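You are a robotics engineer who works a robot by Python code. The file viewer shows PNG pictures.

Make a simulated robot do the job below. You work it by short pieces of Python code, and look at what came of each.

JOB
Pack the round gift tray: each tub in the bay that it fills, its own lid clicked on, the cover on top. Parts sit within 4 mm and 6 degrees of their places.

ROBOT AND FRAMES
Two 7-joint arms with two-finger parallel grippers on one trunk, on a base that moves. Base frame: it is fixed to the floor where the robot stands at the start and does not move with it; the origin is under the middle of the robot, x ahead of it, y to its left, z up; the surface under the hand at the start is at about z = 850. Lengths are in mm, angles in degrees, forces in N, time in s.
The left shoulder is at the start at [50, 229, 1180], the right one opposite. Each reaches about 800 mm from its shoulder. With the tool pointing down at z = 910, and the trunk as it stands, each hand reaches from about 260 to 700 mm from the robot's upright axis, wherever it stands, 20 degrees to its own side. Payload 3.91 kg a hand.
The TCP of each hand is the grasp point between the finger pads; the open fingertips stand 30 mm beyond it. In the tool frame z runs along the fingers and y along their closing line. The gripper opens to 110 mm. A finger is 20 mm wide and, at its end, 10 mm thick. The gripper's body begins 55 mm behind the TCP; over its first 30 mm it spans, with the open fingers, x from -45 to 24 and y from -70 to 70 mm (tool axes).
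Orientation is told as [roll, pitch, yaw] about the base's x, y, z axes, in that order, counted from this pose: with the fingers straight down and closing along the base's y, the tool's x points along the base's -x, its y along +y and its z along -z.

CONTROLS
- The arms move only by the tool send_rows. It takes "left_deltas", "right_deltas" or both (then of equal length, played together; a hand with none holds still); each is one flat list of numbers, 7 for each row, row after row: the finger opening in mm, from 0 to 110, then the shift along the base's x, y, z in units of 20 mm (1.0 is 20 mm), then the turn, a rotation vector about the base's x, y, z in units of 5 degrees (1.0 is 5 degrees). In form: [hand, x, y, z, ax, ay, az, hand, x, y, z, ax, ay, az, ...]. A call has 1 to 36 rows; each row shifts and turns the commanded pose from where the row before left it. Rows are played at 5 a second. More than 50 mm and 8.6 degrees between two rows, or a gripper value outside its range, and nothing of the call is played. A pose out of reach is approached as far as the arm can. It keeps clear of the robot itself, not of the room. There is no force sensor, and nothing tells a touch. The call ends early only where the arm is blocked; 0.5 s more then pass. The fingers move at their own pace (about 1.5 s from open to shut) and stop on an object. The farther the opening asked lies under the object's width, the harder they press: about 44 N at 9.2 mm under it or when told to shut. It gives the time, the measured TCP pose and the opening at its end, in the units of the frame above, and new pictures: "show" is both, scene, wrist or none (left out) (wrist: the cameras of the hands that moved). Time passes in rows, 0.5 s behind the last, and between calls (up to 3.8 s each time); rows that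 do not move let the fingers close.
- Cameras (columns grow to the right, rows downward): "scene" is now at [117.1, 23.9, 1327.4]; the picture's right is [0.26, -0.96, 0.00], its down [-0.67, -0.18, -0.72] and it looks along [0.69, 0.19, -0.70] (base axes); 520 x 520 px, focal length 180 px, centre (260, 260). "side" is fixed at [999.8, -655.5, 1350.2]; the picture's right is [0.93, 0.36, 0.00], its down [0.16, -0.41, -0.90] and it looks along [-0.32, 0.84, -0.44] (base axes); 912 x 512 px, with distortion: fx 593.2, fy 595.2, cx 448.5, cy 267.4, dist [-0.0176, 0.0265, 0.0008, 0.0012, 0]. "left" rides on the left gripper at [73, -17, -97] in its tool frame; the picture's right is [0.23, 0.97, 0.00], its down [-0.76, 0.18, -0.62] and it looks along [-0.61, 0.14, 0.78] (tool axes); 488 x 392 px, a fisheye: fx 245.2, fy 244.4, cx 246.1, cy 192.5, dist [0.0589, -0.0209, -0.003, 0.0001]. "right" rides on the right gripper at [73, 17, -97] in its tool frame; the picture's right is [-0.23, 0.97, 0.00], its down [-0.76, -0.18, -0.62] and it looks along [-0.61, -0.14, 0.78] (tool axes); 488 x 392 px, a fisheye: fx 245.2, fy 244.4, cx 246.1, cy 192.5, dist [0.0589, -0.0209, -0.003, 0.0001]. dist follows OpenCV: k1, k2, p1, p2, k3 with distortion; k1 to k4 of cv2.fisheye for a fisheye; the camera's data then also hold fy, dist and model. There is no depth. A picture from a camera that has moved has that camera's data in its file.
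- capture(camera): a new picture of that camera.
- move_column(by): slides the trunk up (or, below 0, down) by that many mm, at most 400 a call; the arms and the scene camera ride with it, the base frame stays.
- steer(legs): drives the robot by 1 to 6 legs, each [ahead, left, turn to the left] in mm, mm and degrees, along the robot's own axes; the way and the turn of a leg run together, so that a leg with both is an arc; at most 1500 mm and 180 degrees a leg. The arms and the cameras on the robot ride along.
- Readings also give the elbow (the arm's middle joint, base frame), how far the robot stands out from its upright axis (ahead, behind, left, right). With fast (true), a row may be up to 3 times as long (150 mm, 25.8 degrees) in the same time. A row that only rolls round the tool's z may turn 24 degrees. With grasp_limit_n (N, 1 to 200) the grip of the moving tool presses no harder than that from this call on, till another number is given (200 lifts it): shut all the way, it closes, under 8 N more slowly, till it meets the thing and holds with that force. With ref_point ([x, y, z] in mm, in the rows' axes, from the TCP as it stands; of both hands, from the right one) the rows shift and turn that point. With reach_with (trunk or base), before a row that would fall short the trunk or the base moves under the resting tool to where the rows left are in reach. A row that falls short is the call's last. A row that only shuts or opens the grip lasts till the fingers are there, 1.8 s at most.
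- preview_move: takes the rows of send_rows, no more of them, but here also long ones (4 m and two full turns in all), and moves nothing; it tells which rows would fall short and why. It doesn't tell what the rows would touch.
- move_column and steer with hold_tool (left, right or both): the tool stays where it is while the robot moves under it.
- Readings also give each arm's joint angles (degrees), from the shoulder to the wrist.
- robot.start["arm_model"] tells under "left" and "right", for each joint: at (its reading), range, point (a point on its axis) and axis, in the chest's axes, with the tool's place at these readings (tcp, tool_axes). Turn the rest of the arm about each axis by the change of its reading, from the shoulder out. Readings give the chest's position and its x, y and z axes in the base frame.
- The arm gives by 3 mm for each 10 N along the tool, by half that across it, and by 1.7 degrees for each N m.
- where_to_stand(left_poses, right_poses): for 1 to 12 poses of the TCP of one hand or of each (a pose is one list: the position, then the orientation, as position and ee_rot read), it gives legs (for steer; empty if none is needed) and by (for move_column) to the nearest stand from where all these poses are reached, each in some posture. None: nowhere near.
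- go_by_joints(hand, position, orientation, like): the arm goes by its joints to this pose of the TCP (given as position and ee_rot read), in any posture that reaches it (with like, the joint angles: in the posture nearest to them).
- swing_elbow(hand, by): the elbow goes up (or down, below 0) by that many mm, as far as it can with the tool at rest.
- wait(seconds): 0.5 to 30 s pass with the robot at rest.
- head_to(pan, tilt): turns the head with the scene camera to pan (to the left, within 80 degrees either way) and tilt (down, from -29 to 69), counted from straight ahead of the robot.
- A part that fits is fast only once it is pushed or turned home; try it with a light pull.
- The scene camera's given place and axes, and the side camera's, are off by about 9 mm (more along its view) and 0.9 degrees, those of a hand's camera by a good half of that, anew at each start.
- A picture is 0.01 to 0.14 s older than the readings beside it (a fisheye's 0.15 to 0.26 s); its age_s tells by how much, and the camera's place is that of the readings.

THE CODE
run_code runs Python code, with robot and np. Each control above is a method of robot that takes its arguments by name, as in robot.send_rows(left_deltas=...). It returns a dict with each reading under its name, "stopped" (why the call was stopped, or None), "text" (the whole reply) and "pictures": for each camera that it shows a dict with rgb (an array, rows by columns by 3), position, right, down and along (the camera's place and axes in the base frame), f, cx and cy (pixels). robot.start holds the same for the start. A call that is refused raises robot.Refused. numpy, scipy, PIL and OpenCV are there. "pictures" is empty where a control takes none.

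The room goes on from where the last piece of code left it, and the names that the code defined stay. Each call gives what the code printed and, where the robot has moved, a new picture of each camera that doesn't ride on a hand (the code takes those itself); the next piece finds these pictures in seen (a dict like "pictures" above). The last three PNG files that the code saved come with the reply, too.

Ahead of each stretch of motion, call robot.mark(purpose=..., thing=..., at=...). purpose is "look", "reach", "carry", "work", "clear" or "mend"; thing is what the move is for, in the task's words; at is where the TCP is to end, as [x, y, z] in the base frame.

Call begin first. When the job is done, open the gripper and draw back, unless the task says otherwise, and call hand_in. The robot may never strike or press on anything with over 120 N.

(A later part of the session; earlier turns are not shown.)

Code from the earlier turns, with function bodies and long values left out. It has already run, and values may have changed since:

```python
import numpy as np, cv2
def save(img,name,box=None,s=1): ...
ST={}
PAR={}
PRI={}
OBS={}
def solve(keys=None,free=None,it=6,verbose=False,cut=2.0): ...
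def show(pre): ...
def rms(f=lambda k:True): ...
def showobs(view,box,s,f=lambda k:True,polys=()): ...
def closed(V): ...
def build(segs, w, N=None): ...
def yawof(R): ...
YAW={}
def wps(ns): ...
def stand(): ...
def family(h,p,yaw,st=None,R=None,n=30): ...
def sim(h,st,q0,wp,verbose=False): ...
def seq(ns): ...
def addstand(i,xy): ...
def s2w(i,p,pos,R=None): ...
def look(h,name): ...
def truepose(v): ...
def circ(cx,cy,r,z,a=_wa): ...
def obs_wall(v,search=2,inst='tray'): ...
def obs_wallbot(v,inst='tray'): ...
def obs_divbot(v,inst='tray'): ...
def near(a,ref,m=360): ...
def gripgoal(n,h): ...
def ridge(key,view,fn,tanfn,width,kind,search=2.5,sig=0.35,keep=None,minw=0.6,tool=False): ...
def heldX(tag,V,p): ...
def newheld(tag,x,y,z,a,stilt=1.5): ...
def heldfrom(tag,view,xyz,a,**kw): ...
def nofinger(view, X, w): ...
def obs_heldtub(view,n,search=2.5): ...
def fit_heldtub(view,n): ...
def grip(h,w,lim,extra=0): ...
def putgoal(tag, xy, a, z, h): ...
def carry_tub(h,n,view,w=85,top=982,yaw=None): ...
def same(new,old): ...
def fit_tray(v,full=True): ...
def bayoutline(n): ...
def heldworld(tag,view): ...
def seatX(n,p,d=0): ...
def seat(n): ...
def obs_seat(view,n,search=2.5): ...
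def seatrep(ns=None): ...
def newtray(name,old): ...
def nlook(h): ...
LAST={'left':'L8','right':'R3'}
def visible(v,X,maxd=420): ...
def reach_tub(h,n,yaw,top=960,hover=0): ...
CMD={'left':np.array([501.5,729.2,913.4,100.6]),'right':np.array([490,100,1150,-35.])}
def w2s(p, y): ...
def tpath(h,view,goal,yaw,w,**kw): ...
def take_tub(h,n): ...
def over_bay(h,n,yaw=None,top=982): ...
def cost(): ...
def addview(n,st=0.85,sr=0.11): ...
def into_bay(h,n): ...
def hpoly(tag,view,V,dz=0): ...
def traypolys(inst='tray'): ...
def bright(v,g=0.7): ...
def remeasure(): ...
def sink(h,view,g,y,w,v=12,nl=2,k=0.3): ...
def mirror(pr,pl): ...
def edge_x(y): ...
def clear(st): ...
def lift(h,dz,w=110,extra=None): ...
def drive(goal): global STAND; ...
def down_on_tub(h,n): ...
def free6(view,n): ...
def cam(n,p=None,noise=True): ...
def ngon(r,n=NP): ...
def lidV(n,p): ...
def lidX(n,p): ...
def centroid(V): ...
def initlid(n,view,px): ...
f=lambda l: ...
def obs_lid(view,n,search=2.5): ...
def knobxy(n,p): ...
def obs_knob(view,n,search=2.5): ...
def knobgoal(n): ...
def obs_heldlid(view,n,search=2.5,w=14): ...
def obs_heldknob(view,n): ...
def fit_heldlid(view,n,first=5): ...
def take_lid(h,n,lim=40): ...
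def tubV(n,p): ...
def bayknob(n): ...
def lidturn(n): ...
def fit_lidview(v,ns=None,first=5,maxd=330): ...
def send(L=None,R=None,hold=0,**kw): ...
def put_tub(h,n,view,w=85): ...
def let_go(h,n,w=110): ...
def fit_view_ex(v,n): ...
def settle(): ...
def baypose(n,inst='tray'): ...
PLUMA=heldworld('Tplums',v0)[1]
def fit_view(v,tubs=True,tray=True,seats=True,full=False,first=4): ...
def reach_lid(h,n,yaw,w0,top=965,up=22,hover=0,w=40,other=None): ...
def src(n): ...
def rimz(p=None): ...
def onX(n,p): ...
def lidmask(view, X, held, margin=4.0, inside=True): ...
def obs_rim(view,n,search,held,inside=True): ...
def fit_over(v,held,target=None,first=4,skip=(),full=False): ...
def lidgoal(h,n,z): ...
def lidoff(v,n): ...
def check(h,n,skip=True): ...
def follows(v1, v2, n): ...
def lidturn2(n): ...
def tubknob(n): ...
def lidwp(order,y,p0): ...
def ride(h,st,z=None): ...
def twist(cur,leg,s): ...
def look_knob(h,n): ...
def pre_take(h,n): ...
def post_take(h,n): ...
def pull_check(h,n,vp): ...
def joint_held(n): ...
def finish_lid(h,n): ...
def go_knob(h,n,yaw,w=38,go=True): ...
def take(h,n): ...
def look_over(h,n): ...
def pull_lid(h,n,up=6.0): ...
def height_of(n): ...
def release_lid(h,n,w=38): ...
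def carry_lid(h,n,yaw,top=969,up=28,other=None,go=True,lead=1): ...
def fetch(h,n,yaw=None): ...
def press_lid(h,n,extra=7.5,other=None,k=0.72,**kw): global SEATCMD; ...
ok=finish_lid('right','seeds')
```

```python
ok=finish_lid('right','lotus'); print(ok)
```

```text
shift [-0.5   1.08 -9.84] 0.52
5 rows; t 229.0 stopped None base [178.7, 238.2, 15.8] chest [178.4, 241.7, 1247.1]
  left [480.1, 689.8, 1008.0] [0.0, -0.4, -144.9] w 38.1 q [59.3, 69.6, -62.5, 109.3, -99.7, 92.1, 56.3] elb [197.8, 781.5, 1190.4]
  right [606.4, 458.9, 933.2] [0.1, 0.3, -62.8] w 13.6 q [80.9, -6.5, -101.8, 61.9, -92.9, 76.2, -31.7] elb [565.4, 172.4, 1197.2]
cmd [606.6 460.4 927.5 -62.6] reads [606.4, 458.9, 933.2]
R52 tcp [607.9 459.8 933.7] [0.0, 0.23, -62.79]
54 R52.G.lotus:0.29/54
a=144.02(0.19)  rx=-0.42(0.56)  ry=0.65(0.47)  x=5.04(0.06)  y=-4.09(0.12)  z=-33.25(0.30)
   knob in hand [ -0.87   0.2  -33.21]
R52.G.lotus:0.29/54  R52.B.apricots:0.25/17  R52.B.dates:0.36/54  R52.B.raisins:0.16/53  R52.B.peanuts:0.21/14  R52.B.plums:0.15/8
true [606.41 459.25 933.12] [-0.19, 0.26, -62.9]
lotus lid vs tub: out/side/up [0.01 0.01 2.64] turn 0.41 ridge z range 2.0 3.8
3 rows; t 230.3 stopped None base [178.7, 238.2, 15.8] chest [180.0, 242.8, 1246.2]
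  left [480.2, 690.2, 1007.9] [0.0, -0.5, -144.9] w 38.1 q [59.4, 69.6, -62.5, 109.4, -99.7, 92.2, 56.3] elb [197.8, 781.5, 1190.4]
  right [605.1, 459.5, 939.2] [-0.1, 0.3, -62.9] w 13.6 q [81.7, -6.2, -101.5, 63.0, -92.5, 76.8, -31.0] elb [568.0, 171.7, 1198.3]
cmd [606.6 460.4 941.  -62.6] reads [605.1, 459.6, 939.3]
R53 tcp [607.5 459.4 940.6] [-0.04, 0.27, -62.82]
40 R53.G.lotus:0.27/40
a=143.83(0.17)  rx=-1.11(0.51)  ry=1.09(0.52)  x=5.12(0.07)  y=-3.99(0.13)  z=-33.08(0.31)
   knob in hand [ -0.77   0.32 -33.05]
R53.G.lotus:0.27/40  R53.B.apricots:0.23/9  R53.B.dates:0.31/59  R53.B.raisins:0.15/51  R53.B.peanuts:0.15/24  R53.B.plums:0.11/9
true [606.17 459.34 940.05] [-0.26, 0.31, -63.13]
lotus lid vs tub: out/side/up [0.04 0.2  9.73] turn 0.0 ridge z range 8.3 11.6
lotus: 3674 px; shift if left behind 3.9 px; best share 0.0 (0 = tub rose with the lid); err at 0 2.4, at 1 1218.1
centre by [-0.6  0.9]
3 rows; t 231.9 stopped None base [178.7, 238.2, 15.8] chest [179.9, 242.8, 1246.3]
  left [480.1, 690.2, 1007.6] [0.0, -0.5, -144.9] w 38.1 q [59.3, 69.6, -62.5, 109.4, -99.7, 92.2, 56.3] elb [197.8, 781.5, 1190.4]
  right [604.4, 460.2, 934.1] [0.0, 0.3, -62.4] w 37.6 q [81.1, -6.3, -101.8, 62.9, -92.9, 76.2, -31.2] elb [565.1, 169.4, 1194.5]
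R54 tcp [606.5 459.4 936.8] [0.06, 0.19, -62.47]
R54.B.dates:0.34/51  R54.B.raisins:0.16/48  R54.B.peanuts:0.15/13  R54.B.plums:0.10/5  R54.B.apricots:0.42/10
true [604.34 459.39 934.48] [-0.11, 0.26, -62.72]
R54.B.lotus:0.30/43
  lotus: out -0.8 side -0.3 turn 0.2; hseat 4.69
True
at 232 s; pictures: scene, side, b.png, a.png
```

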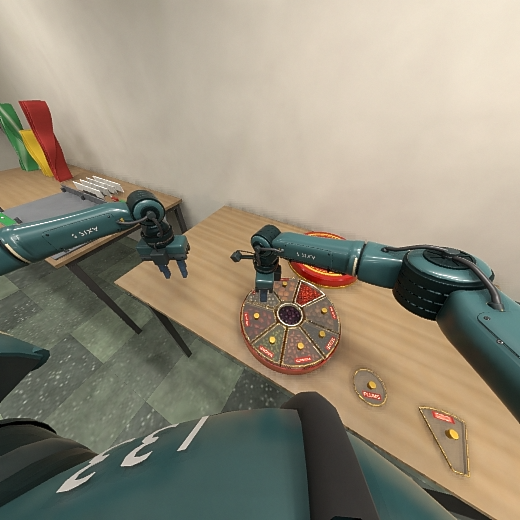

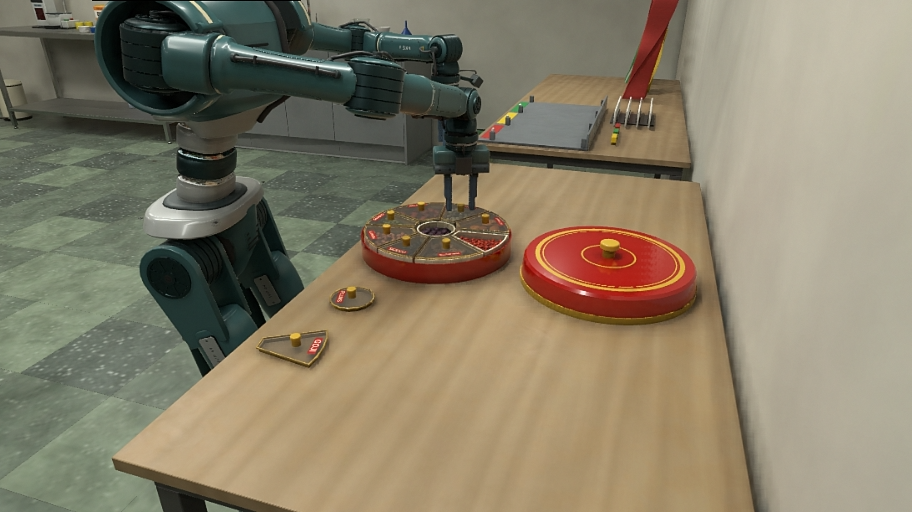

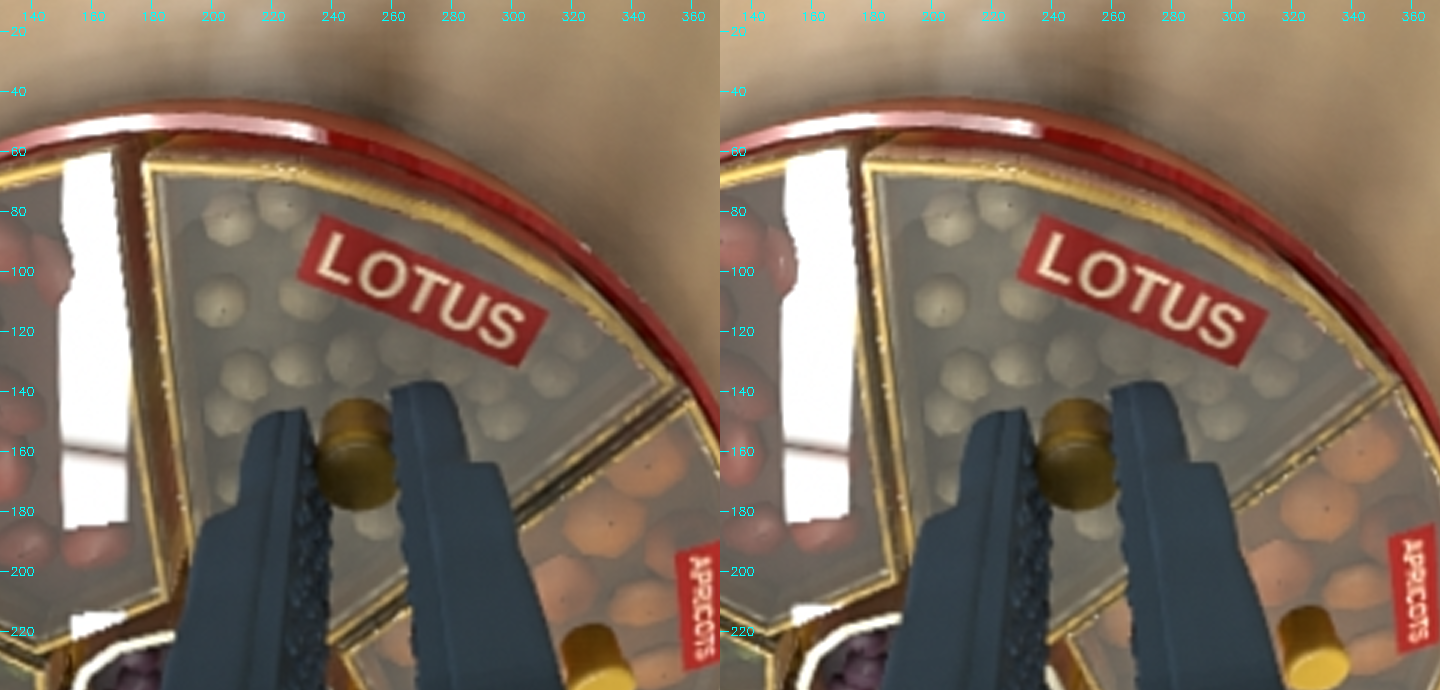

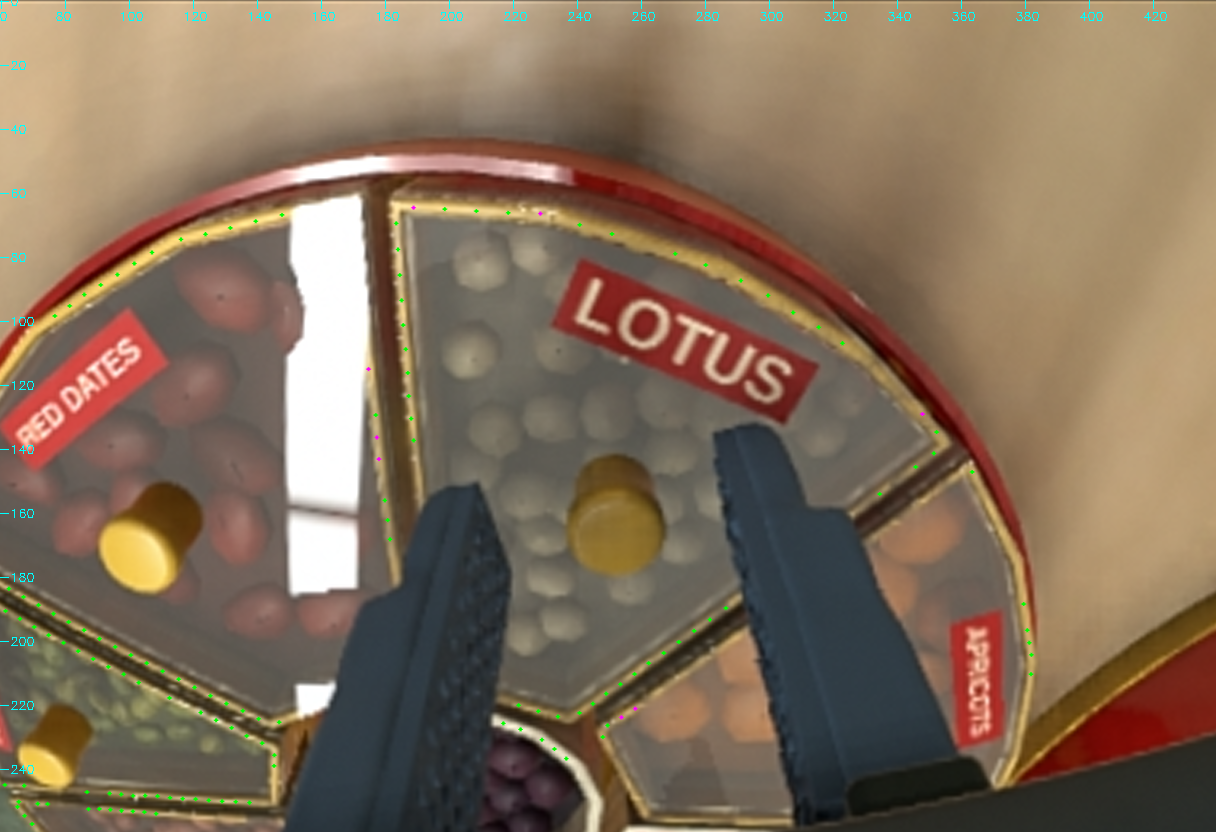

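```python
print('PLUMA',PLUMA); show('D.plums'); show('D.rp'); print(PRI['D.plums.a'])
n='plums'; res=[]
for a0 in np.arange(0,22.5,3.75):
    PAR['D.plums.a']=a0; PRI['D.plums.a']=(a0,20)
    for s in (3,2):
        for v in ('R43','R45','R48','R24'): obs_lid(v,n,s)
        ks=[f'{v}.D.plums' for v in ('R43','R45','R48','R24') if f'{v}.D.plums' in OBS]
        solve(keys=ks,free=lambda q:q.startswith('D.plums.') or q=='D.rp',cut=3)
    print(a0,'->',end=' '); show('D.plums'); rms(lambda k:k in ks)
save(np.hstack([showobs('R43',(0,0,130,130),5,f=lambda k:'plums' in k,polys=[(closed(lidX(n,PAR)),(0,0,255))]),showobs('R45',(320,140,450,270),5,f=lambda k:'plums' in k)]),'a.png')
```

```text
PLUMA 21.04781233123512
.a=-2.45(0.46)  .x=533.67(0.04)  .y=113.35(0.04)
D.rp=37.75(0.06)
(0.0, 1000.0)
0.0 -> .a=-2.85(0.58)  .x=533.79(0.06)  .y=113.44(0.05)
R43.D.plums:0.27/32  R45.D.plums:0.35/47  R48.D.plums:0.43/35  R24.D.plums:0.34/43
3.75 -> .a=-2.39(0.57)  .x=533.79(0.06)  .y=113.42(0.06)
R43.D.plums:0.28/32  R45.D.plums:0.39/46  R48.D.plums:0.32/34  R24.D.plums:0.30/43
7.5 -> .a=7.33(0.61)  .x=533.81(0.06)  .y=113.50(0.06)
R43.D.plums:0.62/31  R45.D.plums:0.50/46  R48.D.plums:0.40/34  R24.D.plums:0.37/43
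11.25 -> .a=16.75(0.57)  .x=533.79(0.06)  .y=113.44(0.05)
R43.D.plums:0.28/32  R45.D.plums:0.45/46  R48.D.plums:0.34/34  R24.D.plums:0.34/44
15.0 -> .a=19.69(0.58)  .x=533.80(0.06)  .y=113.43(0.05)
R43.D.plums:0.26/31  R45.D.plums:0.40/47  R48.D.plums:0.41/34  R24.D.plums:0.34/43
18.75 -> .a=19.61(0.58)  .x=533.79(0.06)  .y=113.43(0.05)
R43.D.plums:0.26/32  R45.D.plums:0.36/47  R48.D.plums:0.37/35  R24.D.plums:0.36/44
at 232 s; pictures: a.png
```

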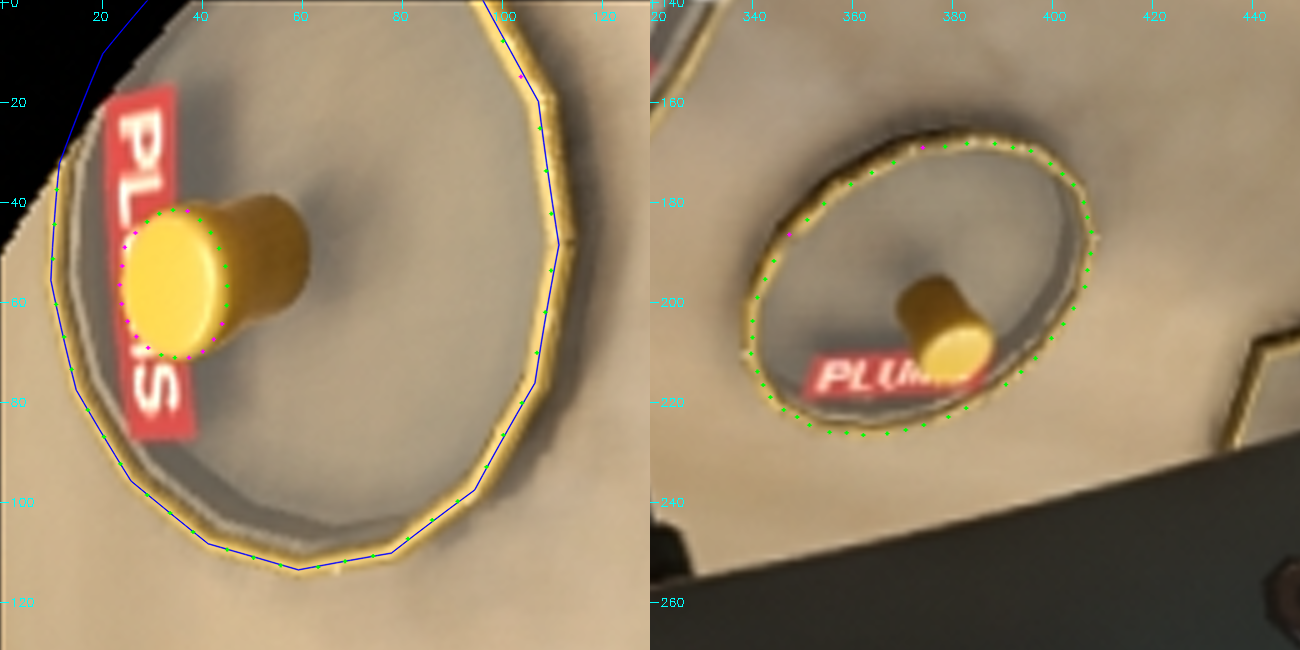

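```python
PRI['D.plums.a']=(19.7,1.0)
v=fetch('right','goji')
```

```text
21 [528.2 -44.9 892. ] -63 every row is in reach
21 rows; t 236.6 stopped None base [178.7, 238.2, 15.8] chest [179.6, 242.7, 1248.1]
  left [480.1, 690.2, 1007.5] [0.0, -0.5, -144.9] w 38.1 q [59.2, 69.6, -62.5, 109.3, -99.8, 92.1, 56.3] elb [194.9, 781.1, 1191.4]
  right [527.7, -46.0, 891.8] [-0.2, 0.1, -62.8] w 37.6 q [80.7, 91.2, -119.1, 128.3, -115.7, 60.8, -57.5] elb [384.3, -260.4, 1236.4]
R55 tcp [530.2 -46.1 893.8] [-0.25, 0.13, -62.76]
R55.D.goji:0.21/48  R55.K.goji:0.67/24
true [528.5  -46.31 892.72] [-0.23, 0.17, -62.82]
off (tool x,y,z) [ 1.3 -0.4  0.7]
1 rows; t 237.8 stopped None base [178.7, 238.2, 15.8] chest [179.6, 242.7, 1248.1]
  left [480.1, 690.1, 1007.6] [0.0, -0.5, -144.9] w 38.1 q [59.2, 69.6, -62.5, 109.3, -99.8, 92.1, 56.3] elb [194.9, 781.1, 1191.4]
  right [527.8, -46.0, 892.0] [-0.2, 0.1, -62.8] w 14.0 q [80.8, 91.2, -119.1, 128.3, -115.7, 60.9, -57.5] elb [384.3, -260.4, 1236.4]
R56 tcp [530.3 -46.2 893.8] [-0.24, 0.13, -62.76]
64 R56.G.goji:0.14/64
a=77.33(0.15)  rx=0.09(0.51)  ry=-0.07(0.33)  x=-2.92(0.07)  y=-7.50(0.15)  z=-33.45(0.17)
   knob in hand [-1.220e+00  3.000e-02 -3.344e+01]
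15 [688.5 339.4 944.2] -87.9 every row is in reach
15 rows; t 241.2 stopped None base [178.7, 238.2, 15.8] chest [179.7, 243.2, 1250.6]
  left [480.1, 690.1, 1007.7] [0.0, -0.4, -144.9] w 38.1 q [59.0, 69.6, -62.6, 109.3, -100.0, 91.8, 56.3] elb [196.8, 782.1, 1196.3]
  right [685.5, 338.2, 944.3] [0.1, -0.1, -88.2] w 14.0 q [84.9, 14.4, -104.3, 74.3, -90.6, 73.8, -15.5] elb [598.7, 64.2, 1216.8]
R57 tcp [685.4 337.1 946.5] [-0.02, -0.11, -87.96]
48 R57.G.goji:0.24/48
a=77.56(0.16)  rx=0.54(0.47)  ry=-0.19(0.34)  x=-2.81(0.08)  y=-7.56(0.14)  z=-33.69(0.22)
   knob in hand [-1.140e+00 -3.000e-02 -3.361e+01]
R56.G.goji:0.16/64  R57.G.goji:0.26/48
a=77.46(0.11)  rx=0.42(0.36)  ry=-0.06(0.25)  x=-2.88(0.05)  y=-7.56(0.11)  z=-33.53(0.14)
R57.G.goji:0.26/48  R57.B.lotus:0.29/21  R57.B.goji:0.22/33  R57.B.apricots:0.44/36  R57.B.seeds:0.16/36  R57.B.dates:0.33/24  R57.B.raisins:0.30/35  R57.B.peanuts:0.17/51  R57.B.walnuts:0.23/20  R57.B.plums:0.11/43
true [684.26 337.12 943.43] [-0.09, -0.03, -88.07]
goji lid vs tub: out/side/up [-3.82 -3.08 12.69] turn 0.0 ridge z range 12.4 13.0
at 242 s; pictures: scene, side, b.png, a.png
```

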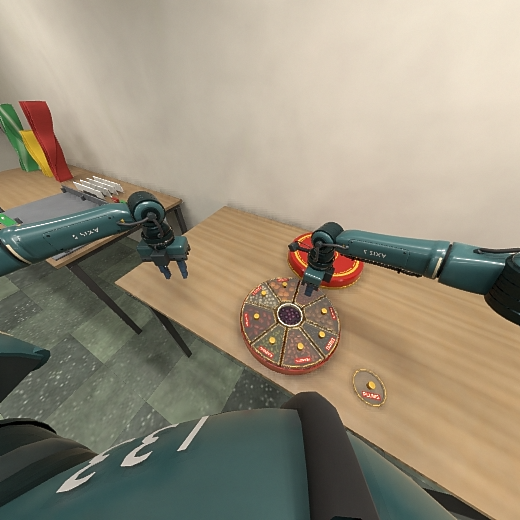

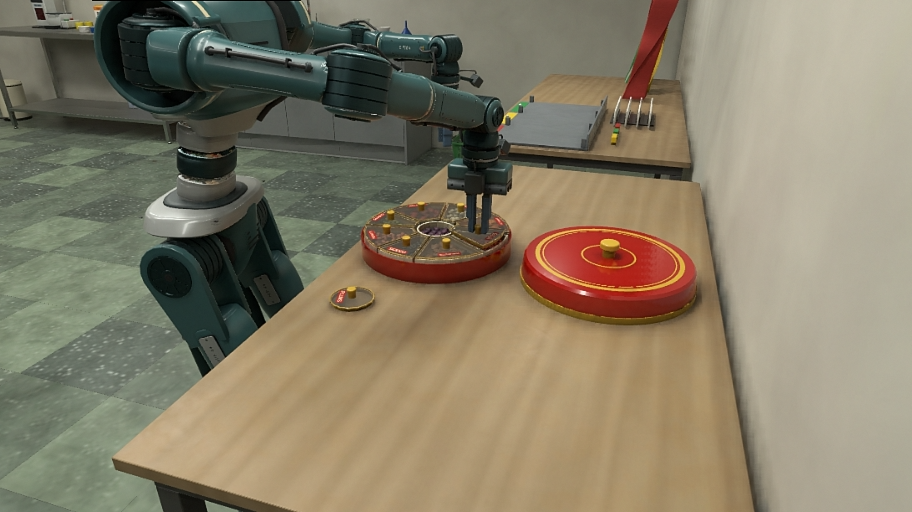

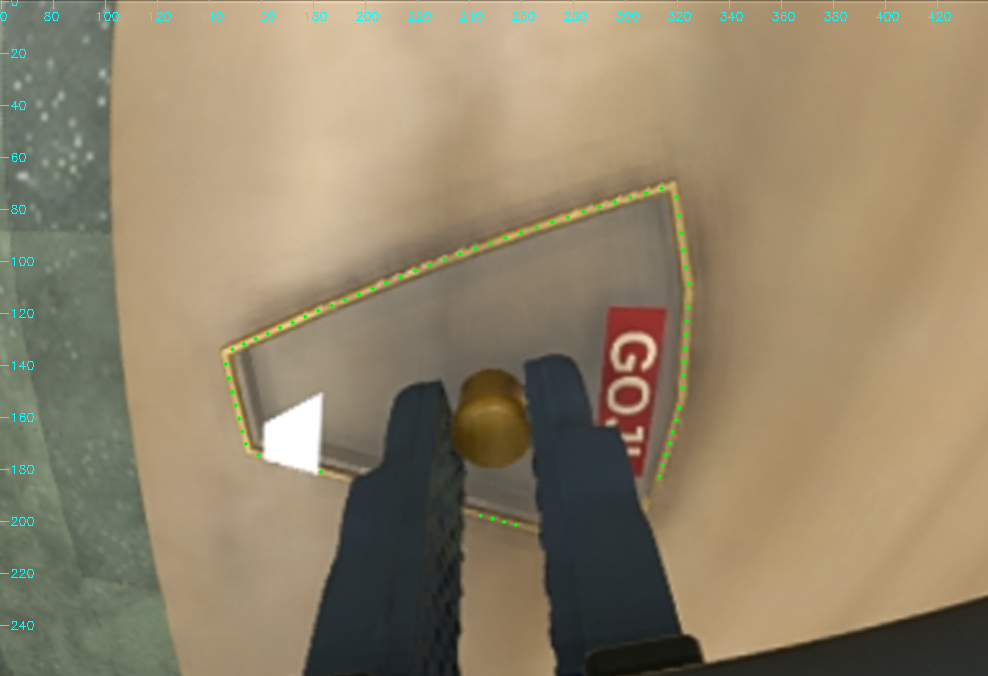

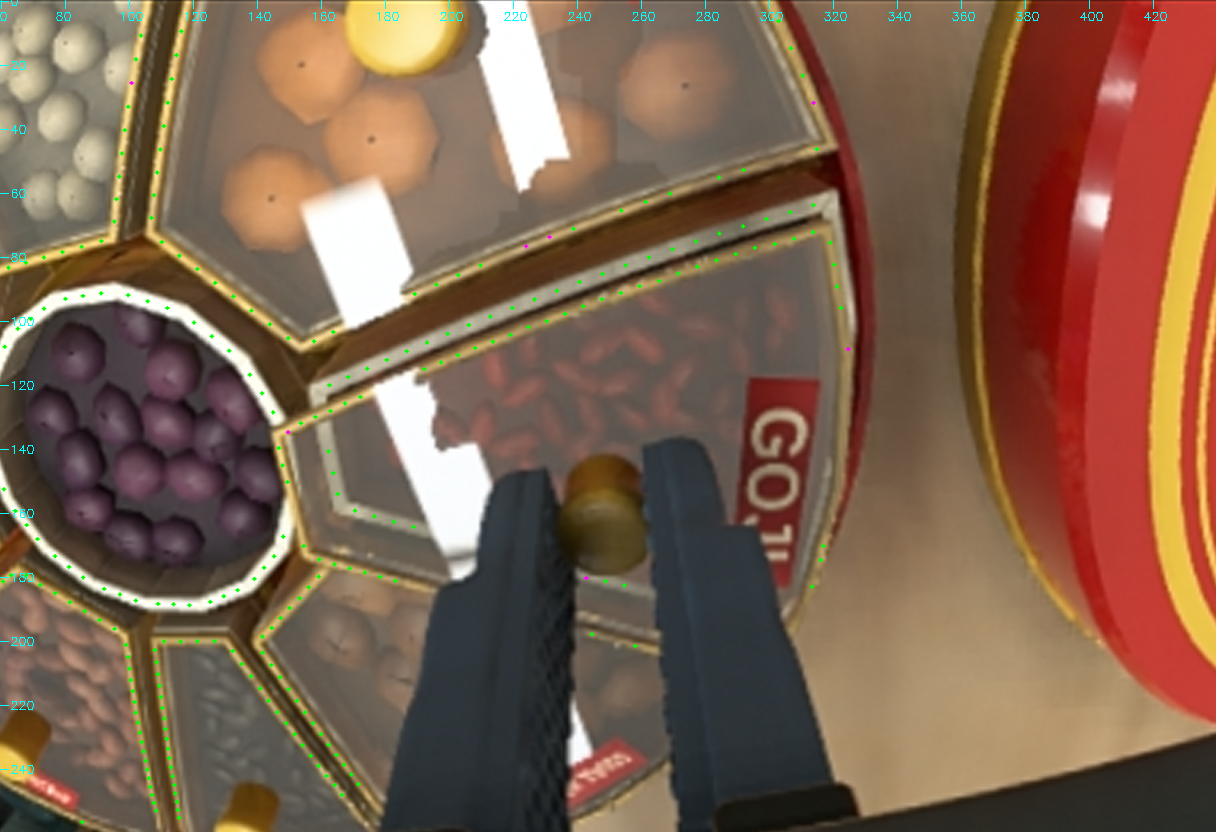

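```python
print(CMD['right'].round(1),ST['right_position']); show('b.4')
v=look_over('right','goji')
t,R=truepose(v); print('true in readings frame',w2s(t,yawof(R)))
```

```text
[689.2 339.5 945.5 -87.9] [685.3, 337.9, 944.4]
.a=-0.08(0.08)  .x=-0.85(0.68)  .y=0.87(0.84)
R58 tcp [685.4 337.1 946.5] [-0.02, -0.11, -87.96]
49 R58.G.goji:0.24/49
a=77.56(0.16)  rx=0.54(0.47)  ry=-0.19(0.34)  x=-2.81(0.08)  y=-7.56(0.14)  z=-33.69(0.21)
   knob in hand [-1.140e+00 -3.000e-02 -3.361e+01]
R56.G.goji:0.18/64  R57.G.goji:0.25/48  R58.G.goji:0.25/49
a=77.50(0.09)  rx=0.52(0.30)  ry=-0.09(0.20)  x=-2.86(0.05)  y=-7.58(0.09)  z=-33.57(0.12)
R58.G.goji:0.25/49  R58.B.lotus:0.24/21  R58.B.goji:0.21/33  R58.B.apricots:0.37/36  R58.B.seeds:0.15/36  R58.B.dates:0.36/25  R58.B.raisins:0.29/35  R58.B.peanuts:0.16/49  R58.B.walnuts:0.23/20  R58.B.plums:0.11/43
true [684.28 337.15 943.49] [-0.08, -0.03, -88.06]
goji lid vs tub: out/side/up [-3.81 -3.07 12.7 ] turn 0.06 ridge z range 12.3 13.1
true in readings frame (array([684.99263462, 336.97336008, 943.48939785]), np.float64(-87.98297756540346))
at 242 s; pictures: a.png
```

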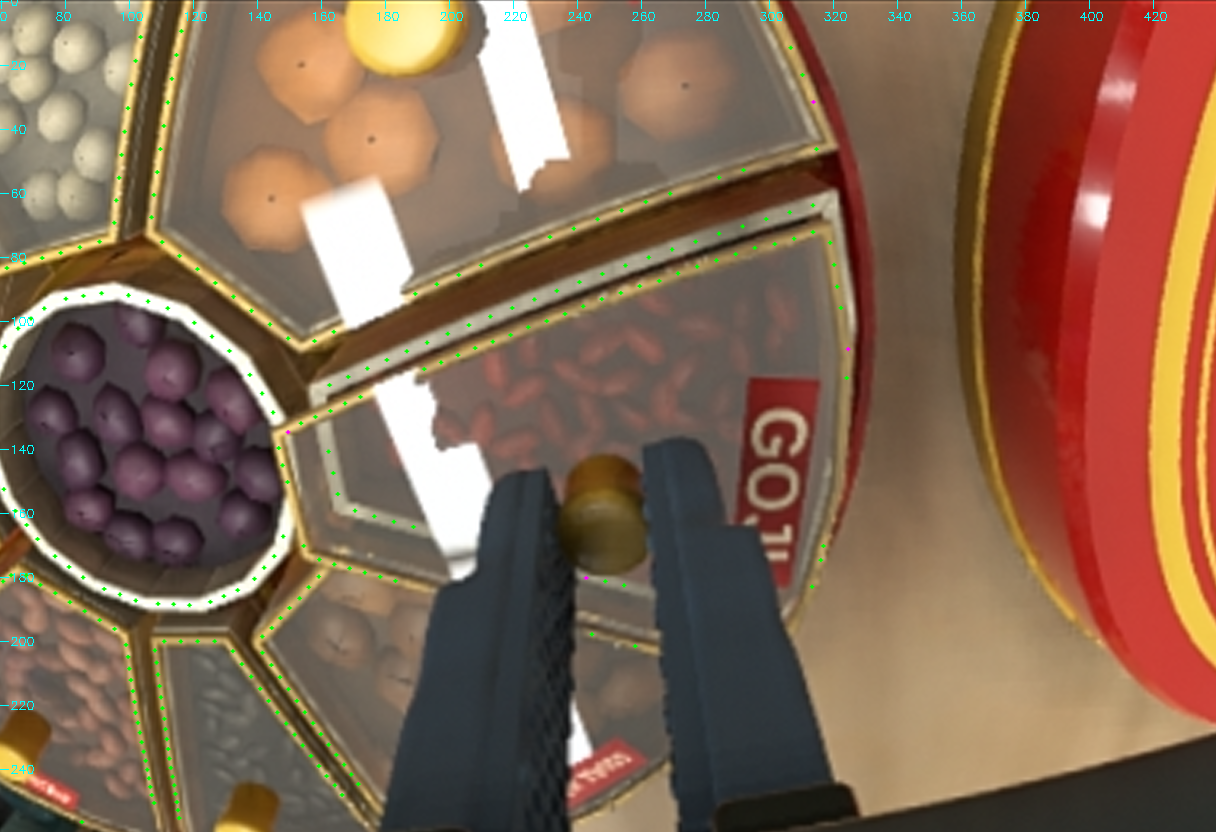

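```python
def nudge(h,n,k=0.85):
    v=LAST[h]; g,y=lidgoal(h,n,rimz()+2.3); t,R0=truepose(v); d=(g-t)*k; d[2]=0; print('nudge',d.round(2))
    send(**{h[0].upper():build([(0,1,d,[0,0,0])],0)}); settle(); return look_over(h,n)
v=nudge('right','goji'); print(CMD['right'].round(1))
```

```text
nudge [3.62 1.94 0.  ]
1 rows; t 242.4 stopped None base [178.7, 238.2, 15.8] chest [179.8, 243.3, 1250.6]
  left [480.1, 690.2, 1007.5] [0.0, -0.5, -144.9] w 38.1 q [59.0, 69.6, -62.6, 109.3, -100.0, 91.8, 56.3] elb [196.3, 782.0, 1193.2]
  right [688.7, 338.7, 944.2] [0.0, -0.1, -88.1] w 14.0 q [84.8, 13.8, -104.1, 72.7, -90.3, 74.0, -16.6] elb [598.8, 66.5, 1219.0]
R59 tcp [689.8 340.5 944.9] [0.06, -0.16, -88.0]
48 R59.G.goji:0.22/48
a=77.50(0.17)  rx=0.91(0.51)  ry=0.35(0.31)  x=-2.73(0.08)  y=-7.71(0.16)  z=-33.54(0.18)
   knob in hand [ -1.06  -0.18 -33.43]
R56.G.goji:0.19/64  R57.G.goji:0.26/48  R58.G.goji:0.25/49  R59.G.goji:0.31/48
a=77.53(0.08)  rx=0.68(0.26)  ry=0.04(0.18)  x=-2.84(0.04)  y=-7.63(0.08)  z=-33.54(0.10)
R59.G.goji:0.31/48  R59.B.lotus:0.19/23  R59.B.goji:0.18/21  R59.B.apricots:0.30/38  R59.B.seeds:0.16/35  R59.B.dates:0.35/30  R59.B.raisins:0.27/35  R59.B.peanuts:0.20/50  R59.B.walnuts:0.33/21  R59.B.plums:0.11/45
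true [688.37 339.45 944.31] [-0.03, -0.1, -88.04]
goji lid vs tub: out/side/up [-0.22 -0.12 13.54] turn 0.11 ridge z range 13.0 14.1
[692.8 341.5 945.5 -87.9]
at 243 s; pictures: scene, side, a.png
```

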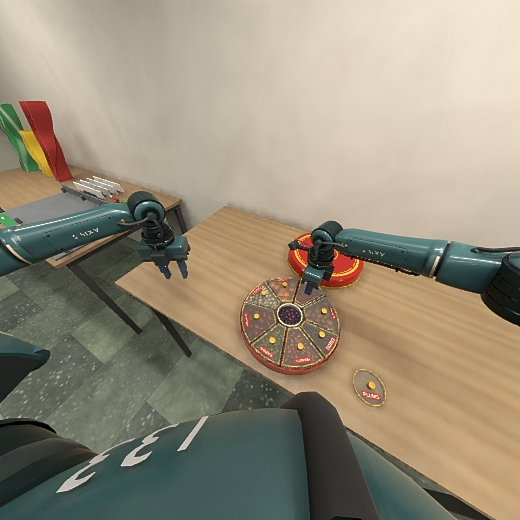

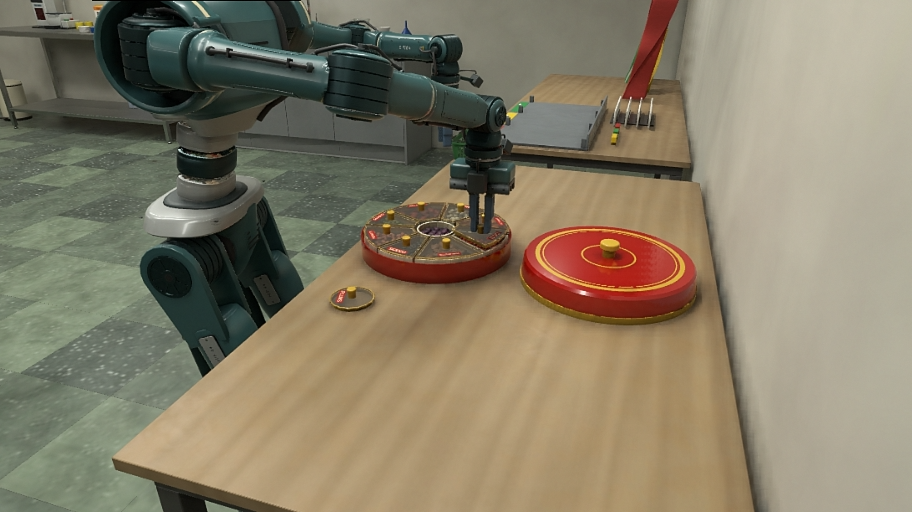

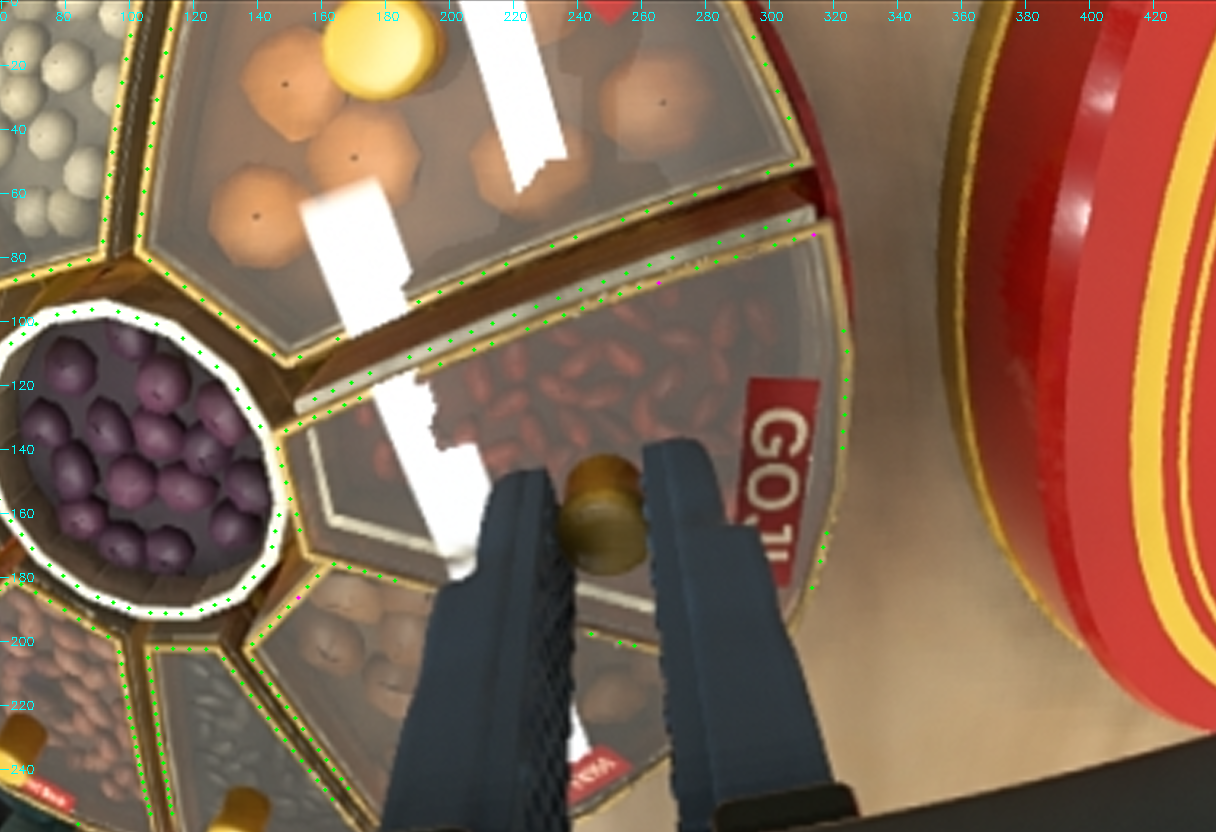

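```python
ok=finish_lid('right','goji'); print(ok)
t,R=truepose(LAST['right']); print('true in readings frame',w2s(t,yawof(R)),CMD['right'].round(1))
```

```text
shift [  0.16   0.   -11.24] -0.11
5 rows; t 244.0 stopped None base [178.7, 238.2, 15.7] chest [178.0, 242.1, 1250.2]
  left [480.1, 689.7, 1007.5] [0.1, -0.4, -144.9] w 38.1 q [59.0, 69.6, -62.7, 109.3, -100.0, 91.7, 56.3] elb [194.9, 780.1, 1195.8]
  right [689.8, 340.5, 934.3] [0.1, 0.0, -88.2] w 14.0 q [83.5, 13.2, -104.4, 71.1, -90.9, 73.0, -17.3] elb [594.9, 70.0, 1211.9]
cmd [693.  341.5 926.7 -88. ] reads [689.8, 340.6, 934.3]
R60 tcp [690.2 340.1 933.9] [-0.02, -0.08, -88.1]
41 R60.G.goji:0.17/41
a=77.46(0.20)  rx=0.39(0.59)  ry=0.30(0.35)  x=-2.56(0.12)  y=-7.80(0.27)  z=-33.92(0.25)
   knob in hand [ -0.89  -0.27 -33.88]
R60.G.goji:0.17/41  R60.B.lotus:0.19/27  R60.B.apricots:0.31/43  R60.B.seeds:0.16/27  R60.B.dates:0.35/25  R60.B.raisins:0.32/31  R60.B.peanuts:0.18/49  R60.B.walnuts:0.33/24  R60.B.plums:0.12/48
true [689.8  339.73 933.4 ] [-0.0, -0.01, -88.09]
goji lid vs tub: out/side/up [1.03 0.18 2.25] turn -0.02 ridge z range 1.9 2.8
3 rows; t 245.5 stopped None base [178.7, 238.2, 15.8] chest [180.4, 243.8, 1250.1]
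  left [480.5, 690.5, 1007.7] [0.0, -0.4, -144.9] w 38.1 q [59.1, 69.6, -62.6, 109.3, -99.9, 91.9, 56.3] elb [196.1, 780.6, 1193.3]
  right [690.9, 340.5, 937.9] [0.0, -0.1, -88.1] w 14.0 q [84.1, 13.4, -104.1, 71.6, -90.6, 73.6, -17.1] elb [599.0, 70.7, 1212.6]
cmd [693.  341.5 940.2 -88. ] reads [691.1, 340.3, 938.1]
R61 tcp [693.3 340.4 939.1] [-0.02, -0.04, -88.0]
55 R61.G.goji:0.22/55
a=77.48(0.16)  rx=0.41(0.46)  ry=0.31(0.30)  x=-2.74(0.07)  y=-7.58(0.14)  z=-33.58(0.18)
   knob in hand [ -1.06  -0.05 -33.53]
R61.G.goji:0.22/55  R61.B.lotus:0.19/26  R61.B.apricots:0.26/42  R61.B.seeds:0.17/30  R61.B.dates:0.36/27  R61.B.raisins:0.28/32  R61.B.peanuts:0.18/48  R61.B.walnuts:0.36/25  R61.B.plums:0.10/48
true [690.72 339.57 938.26] [-0.07, -0.04, -88.08]
goji lid vs tub: out/side/up [2.11 0.37 7.46] turn 0.02 ridge z range 7.2 7.9
goji: 3100 px; shift if left behind 3.6 px; best share 0.0 (0 = tub rose with the lid); err at 0 1.6, at 1 104.4
centre by [-0. -0.]
3 rows; t 247.1 stopped None base [178.7, 238.2, 15.8] chest [180.3, 243.7, 1250.2]
  left [480.4, 690.4, 1007.4] [0.0, -0.5, -144.9] w 38.1 q [59.0, 69.6, -62.6, 109.3, -99.9, 91.8, 56.3] elb [196.1, 780.6, 1193.3]
  right [692.2, 340.8, 933.5] [0.0, -0.1, -88.2] w 37.9 q [83.6, 13.1, -104.3, 71.2, -90.9, 73.2, -17.1] elb [598.1, 72.4, 1212.8]
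R62 tcp [693.6 341.8 934.9] [-0.09, -0.08, -88.05]
R62.B.lotus:0.18/29  R62.B.apricots:0.30/43  R62.B.seeds:0.14/25  R62.B.dates:0.32/25  R62.B.raisins:0.27/29  R62.B.peanuts:0.20/48  R62.B.walnuts:0.30/24  R62.B.plums:0.13/48
true [690.41 340.53 933.57] [-0.11, -0.07, -88.12]
R62.B.goji:0.23/39
  goji: out 0.9 side 0.5 turn 0.1; hseat 4.69
True
true in readings frame (array([691.12634076, 340.36169626, 933.56791467]), np.float64(-88.0378536948414)) [693.  341.5 934.8 -88. ]
at 247 s; pictures: scene, side, b.png, a.png
```

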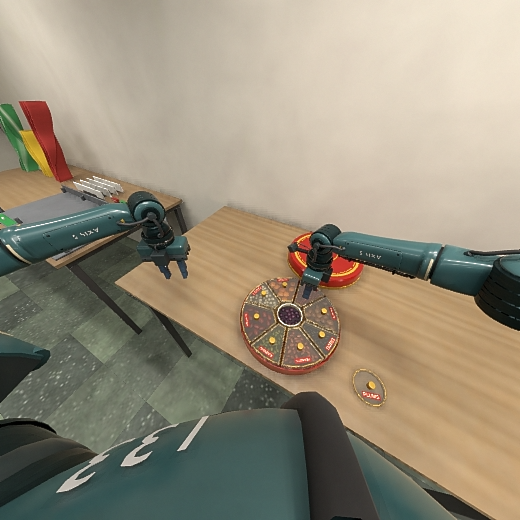

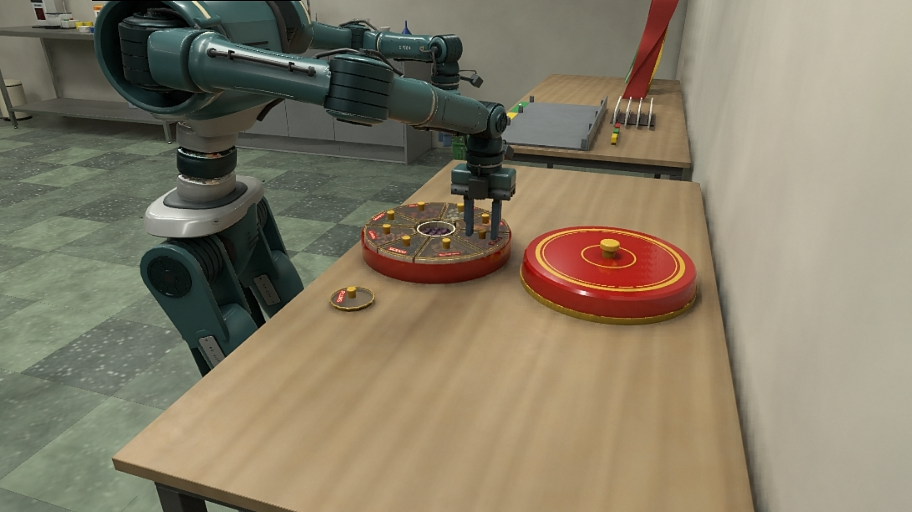

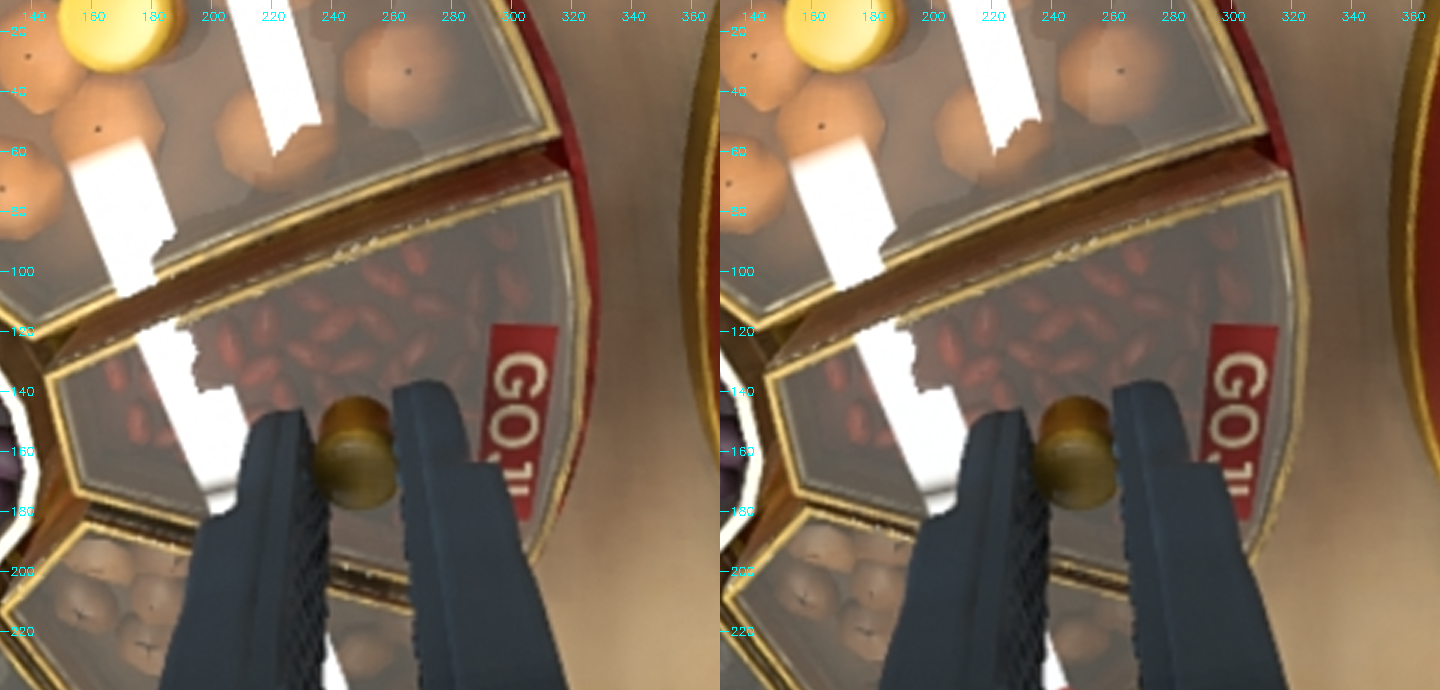

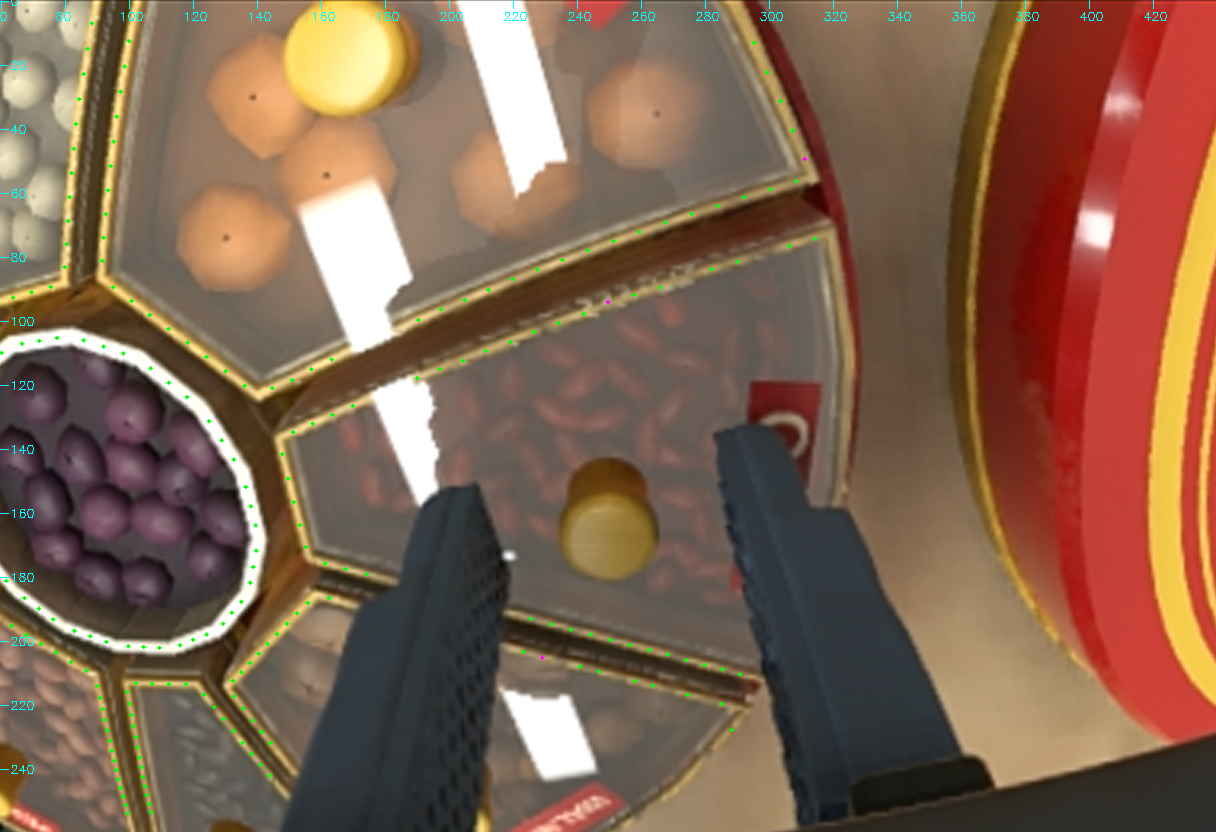

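```python
v=fetch('right','plums'); show('B.plums')
```

```text
16 [533.8 113.4 892. ] -88 every row is in reach
16 rows; t 250.8 stopped None base [178.7, 238.2, 15.8] chest [178.9, 243.6, 1249.8]
  left [480.4, 690.4, 1007.4] [0.0, -0.5, -144.9] w 38.1 q [58.9, 69.6, -62.7, 109.2, -100.0, 91.7, 56.3] elb [196.1, 780.6, 1193.3]
  right [533.3, 111.6, 892.7] [0.0, -0.1, -88.2] w 37.9 q [81.0, 57.7, -117.8, 127.6, -117.2, 66.1, 0.9] elb [530.8, -159.8, 1213.2]
R63 tcp [534.3 111.6 895.3] [-0.03, -0.09, -88.03]
R63.D.plums:0.61/32  R63.K.plums:0.69/23
true [533.75 112.06 894.22] [-0.07, 0.04, -88.14]
off (tool x,y,z) [ 1.3 -0.1  2.2]
1 rows; t 252.0 stopped None base [178.7, 238.2, 15.8] chest [178.9, 243.6, 1249.8]
  left [480.4, 690.5, 1007.4] [0.0, -0.4, -144.9] w 38.1 q [58.9, 69.6, -62.7, 109.2, -100.0, 91.7, 56.3] elb [196.1, 780.6, 1193.3]
  right [533.2, 111.7, 892.9] [0.0, -0.1, -88.2] w 13.7 q [81.0, 57.7, -117.8, 127.6, -117.2, 66.1, 0.9] elb [530.8, -159.8, 1213.2]
R64 tcp [534.3 111.6 895.4] [-0.02, -0.08, -88.03]
41 R64.G.plums:0.47/41
a=103.17(0.57)  rx=-0.51(0.37)  ry=0.09(0.41)  x=-1.21(0.09)  y=-0.06(0.06)  z=-34.64(0.20)
   knob in hand [ -1.21  -0.06 -34.64]
11 [589.1 358.4 945.4] -82.5 every row is in reach
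11 rows; t 254.6 stopped None base [178.7, 238.2, 15.8] chest [180.2, 243.0, 1250.2]
  left [480.5, 690.4, 1007.4] [0.0, -0.5, -144.9] w 38.1 q [59.0, 69.6, -62.7, 109.3, -100.0, 91.8, 56.3] elb [196.1, 780.6, 1193.3]
  right [588.8, 358.1, 946.0] [-0.3, 0.1, -82.3] w 13.6 q [85.1, 13.3, -104.9, 91.8, -95.2, 74.1, -2.0] elb [599.5, 67.5, 1218.7]
R65 tcp [588.5 358.3 945.9] [-0.26, 0.05, -82.35]
29 R65.G.plums:0.37/29
a=106.64(0.64)  rx=-1.39(0.42)  ry=-0.17(0.36)  x=-1.02(0.10)  y=0.09(0.07)  z=-35.28(0.28)
   knob in hand [ -1.02   0.09 -35.28]
R64.G.plums:0.51/41  R65.G.plums:0.50/29
a=104.51(0.39)  rx=-1.03(0.28)  ry=0.23(0.28)  x=-1.25(0.07)  y=0.05(0.05)  z=-34.79(0.16)
R65.G.plums:0.50/29  R65.B.lotus:0.20/13  R65.B.goji:0.18/51  R65.B.apricots:0.42/48  R65.B.dates:0.48/46  R65.B.raisins:0.34/64  R65.B.peanuts:0.11/35  R65.B.walnuts:0.29/21  R65.B.plums:0.46/13
true [587.35 356.71 945.37] [-0.35, 0.1, -82.42]
plums lid vs tub: out/side/up [-2.3  -0.9  13.36] turn 1.42 ridge z range 12.4 14.3
.a=20.67(0.15)  .dz=0.00(0.02)  .x=588.85(0.02)  .y=359.64(0.01)
at 255 s; pictures: scene, side, b.png, a.png
```

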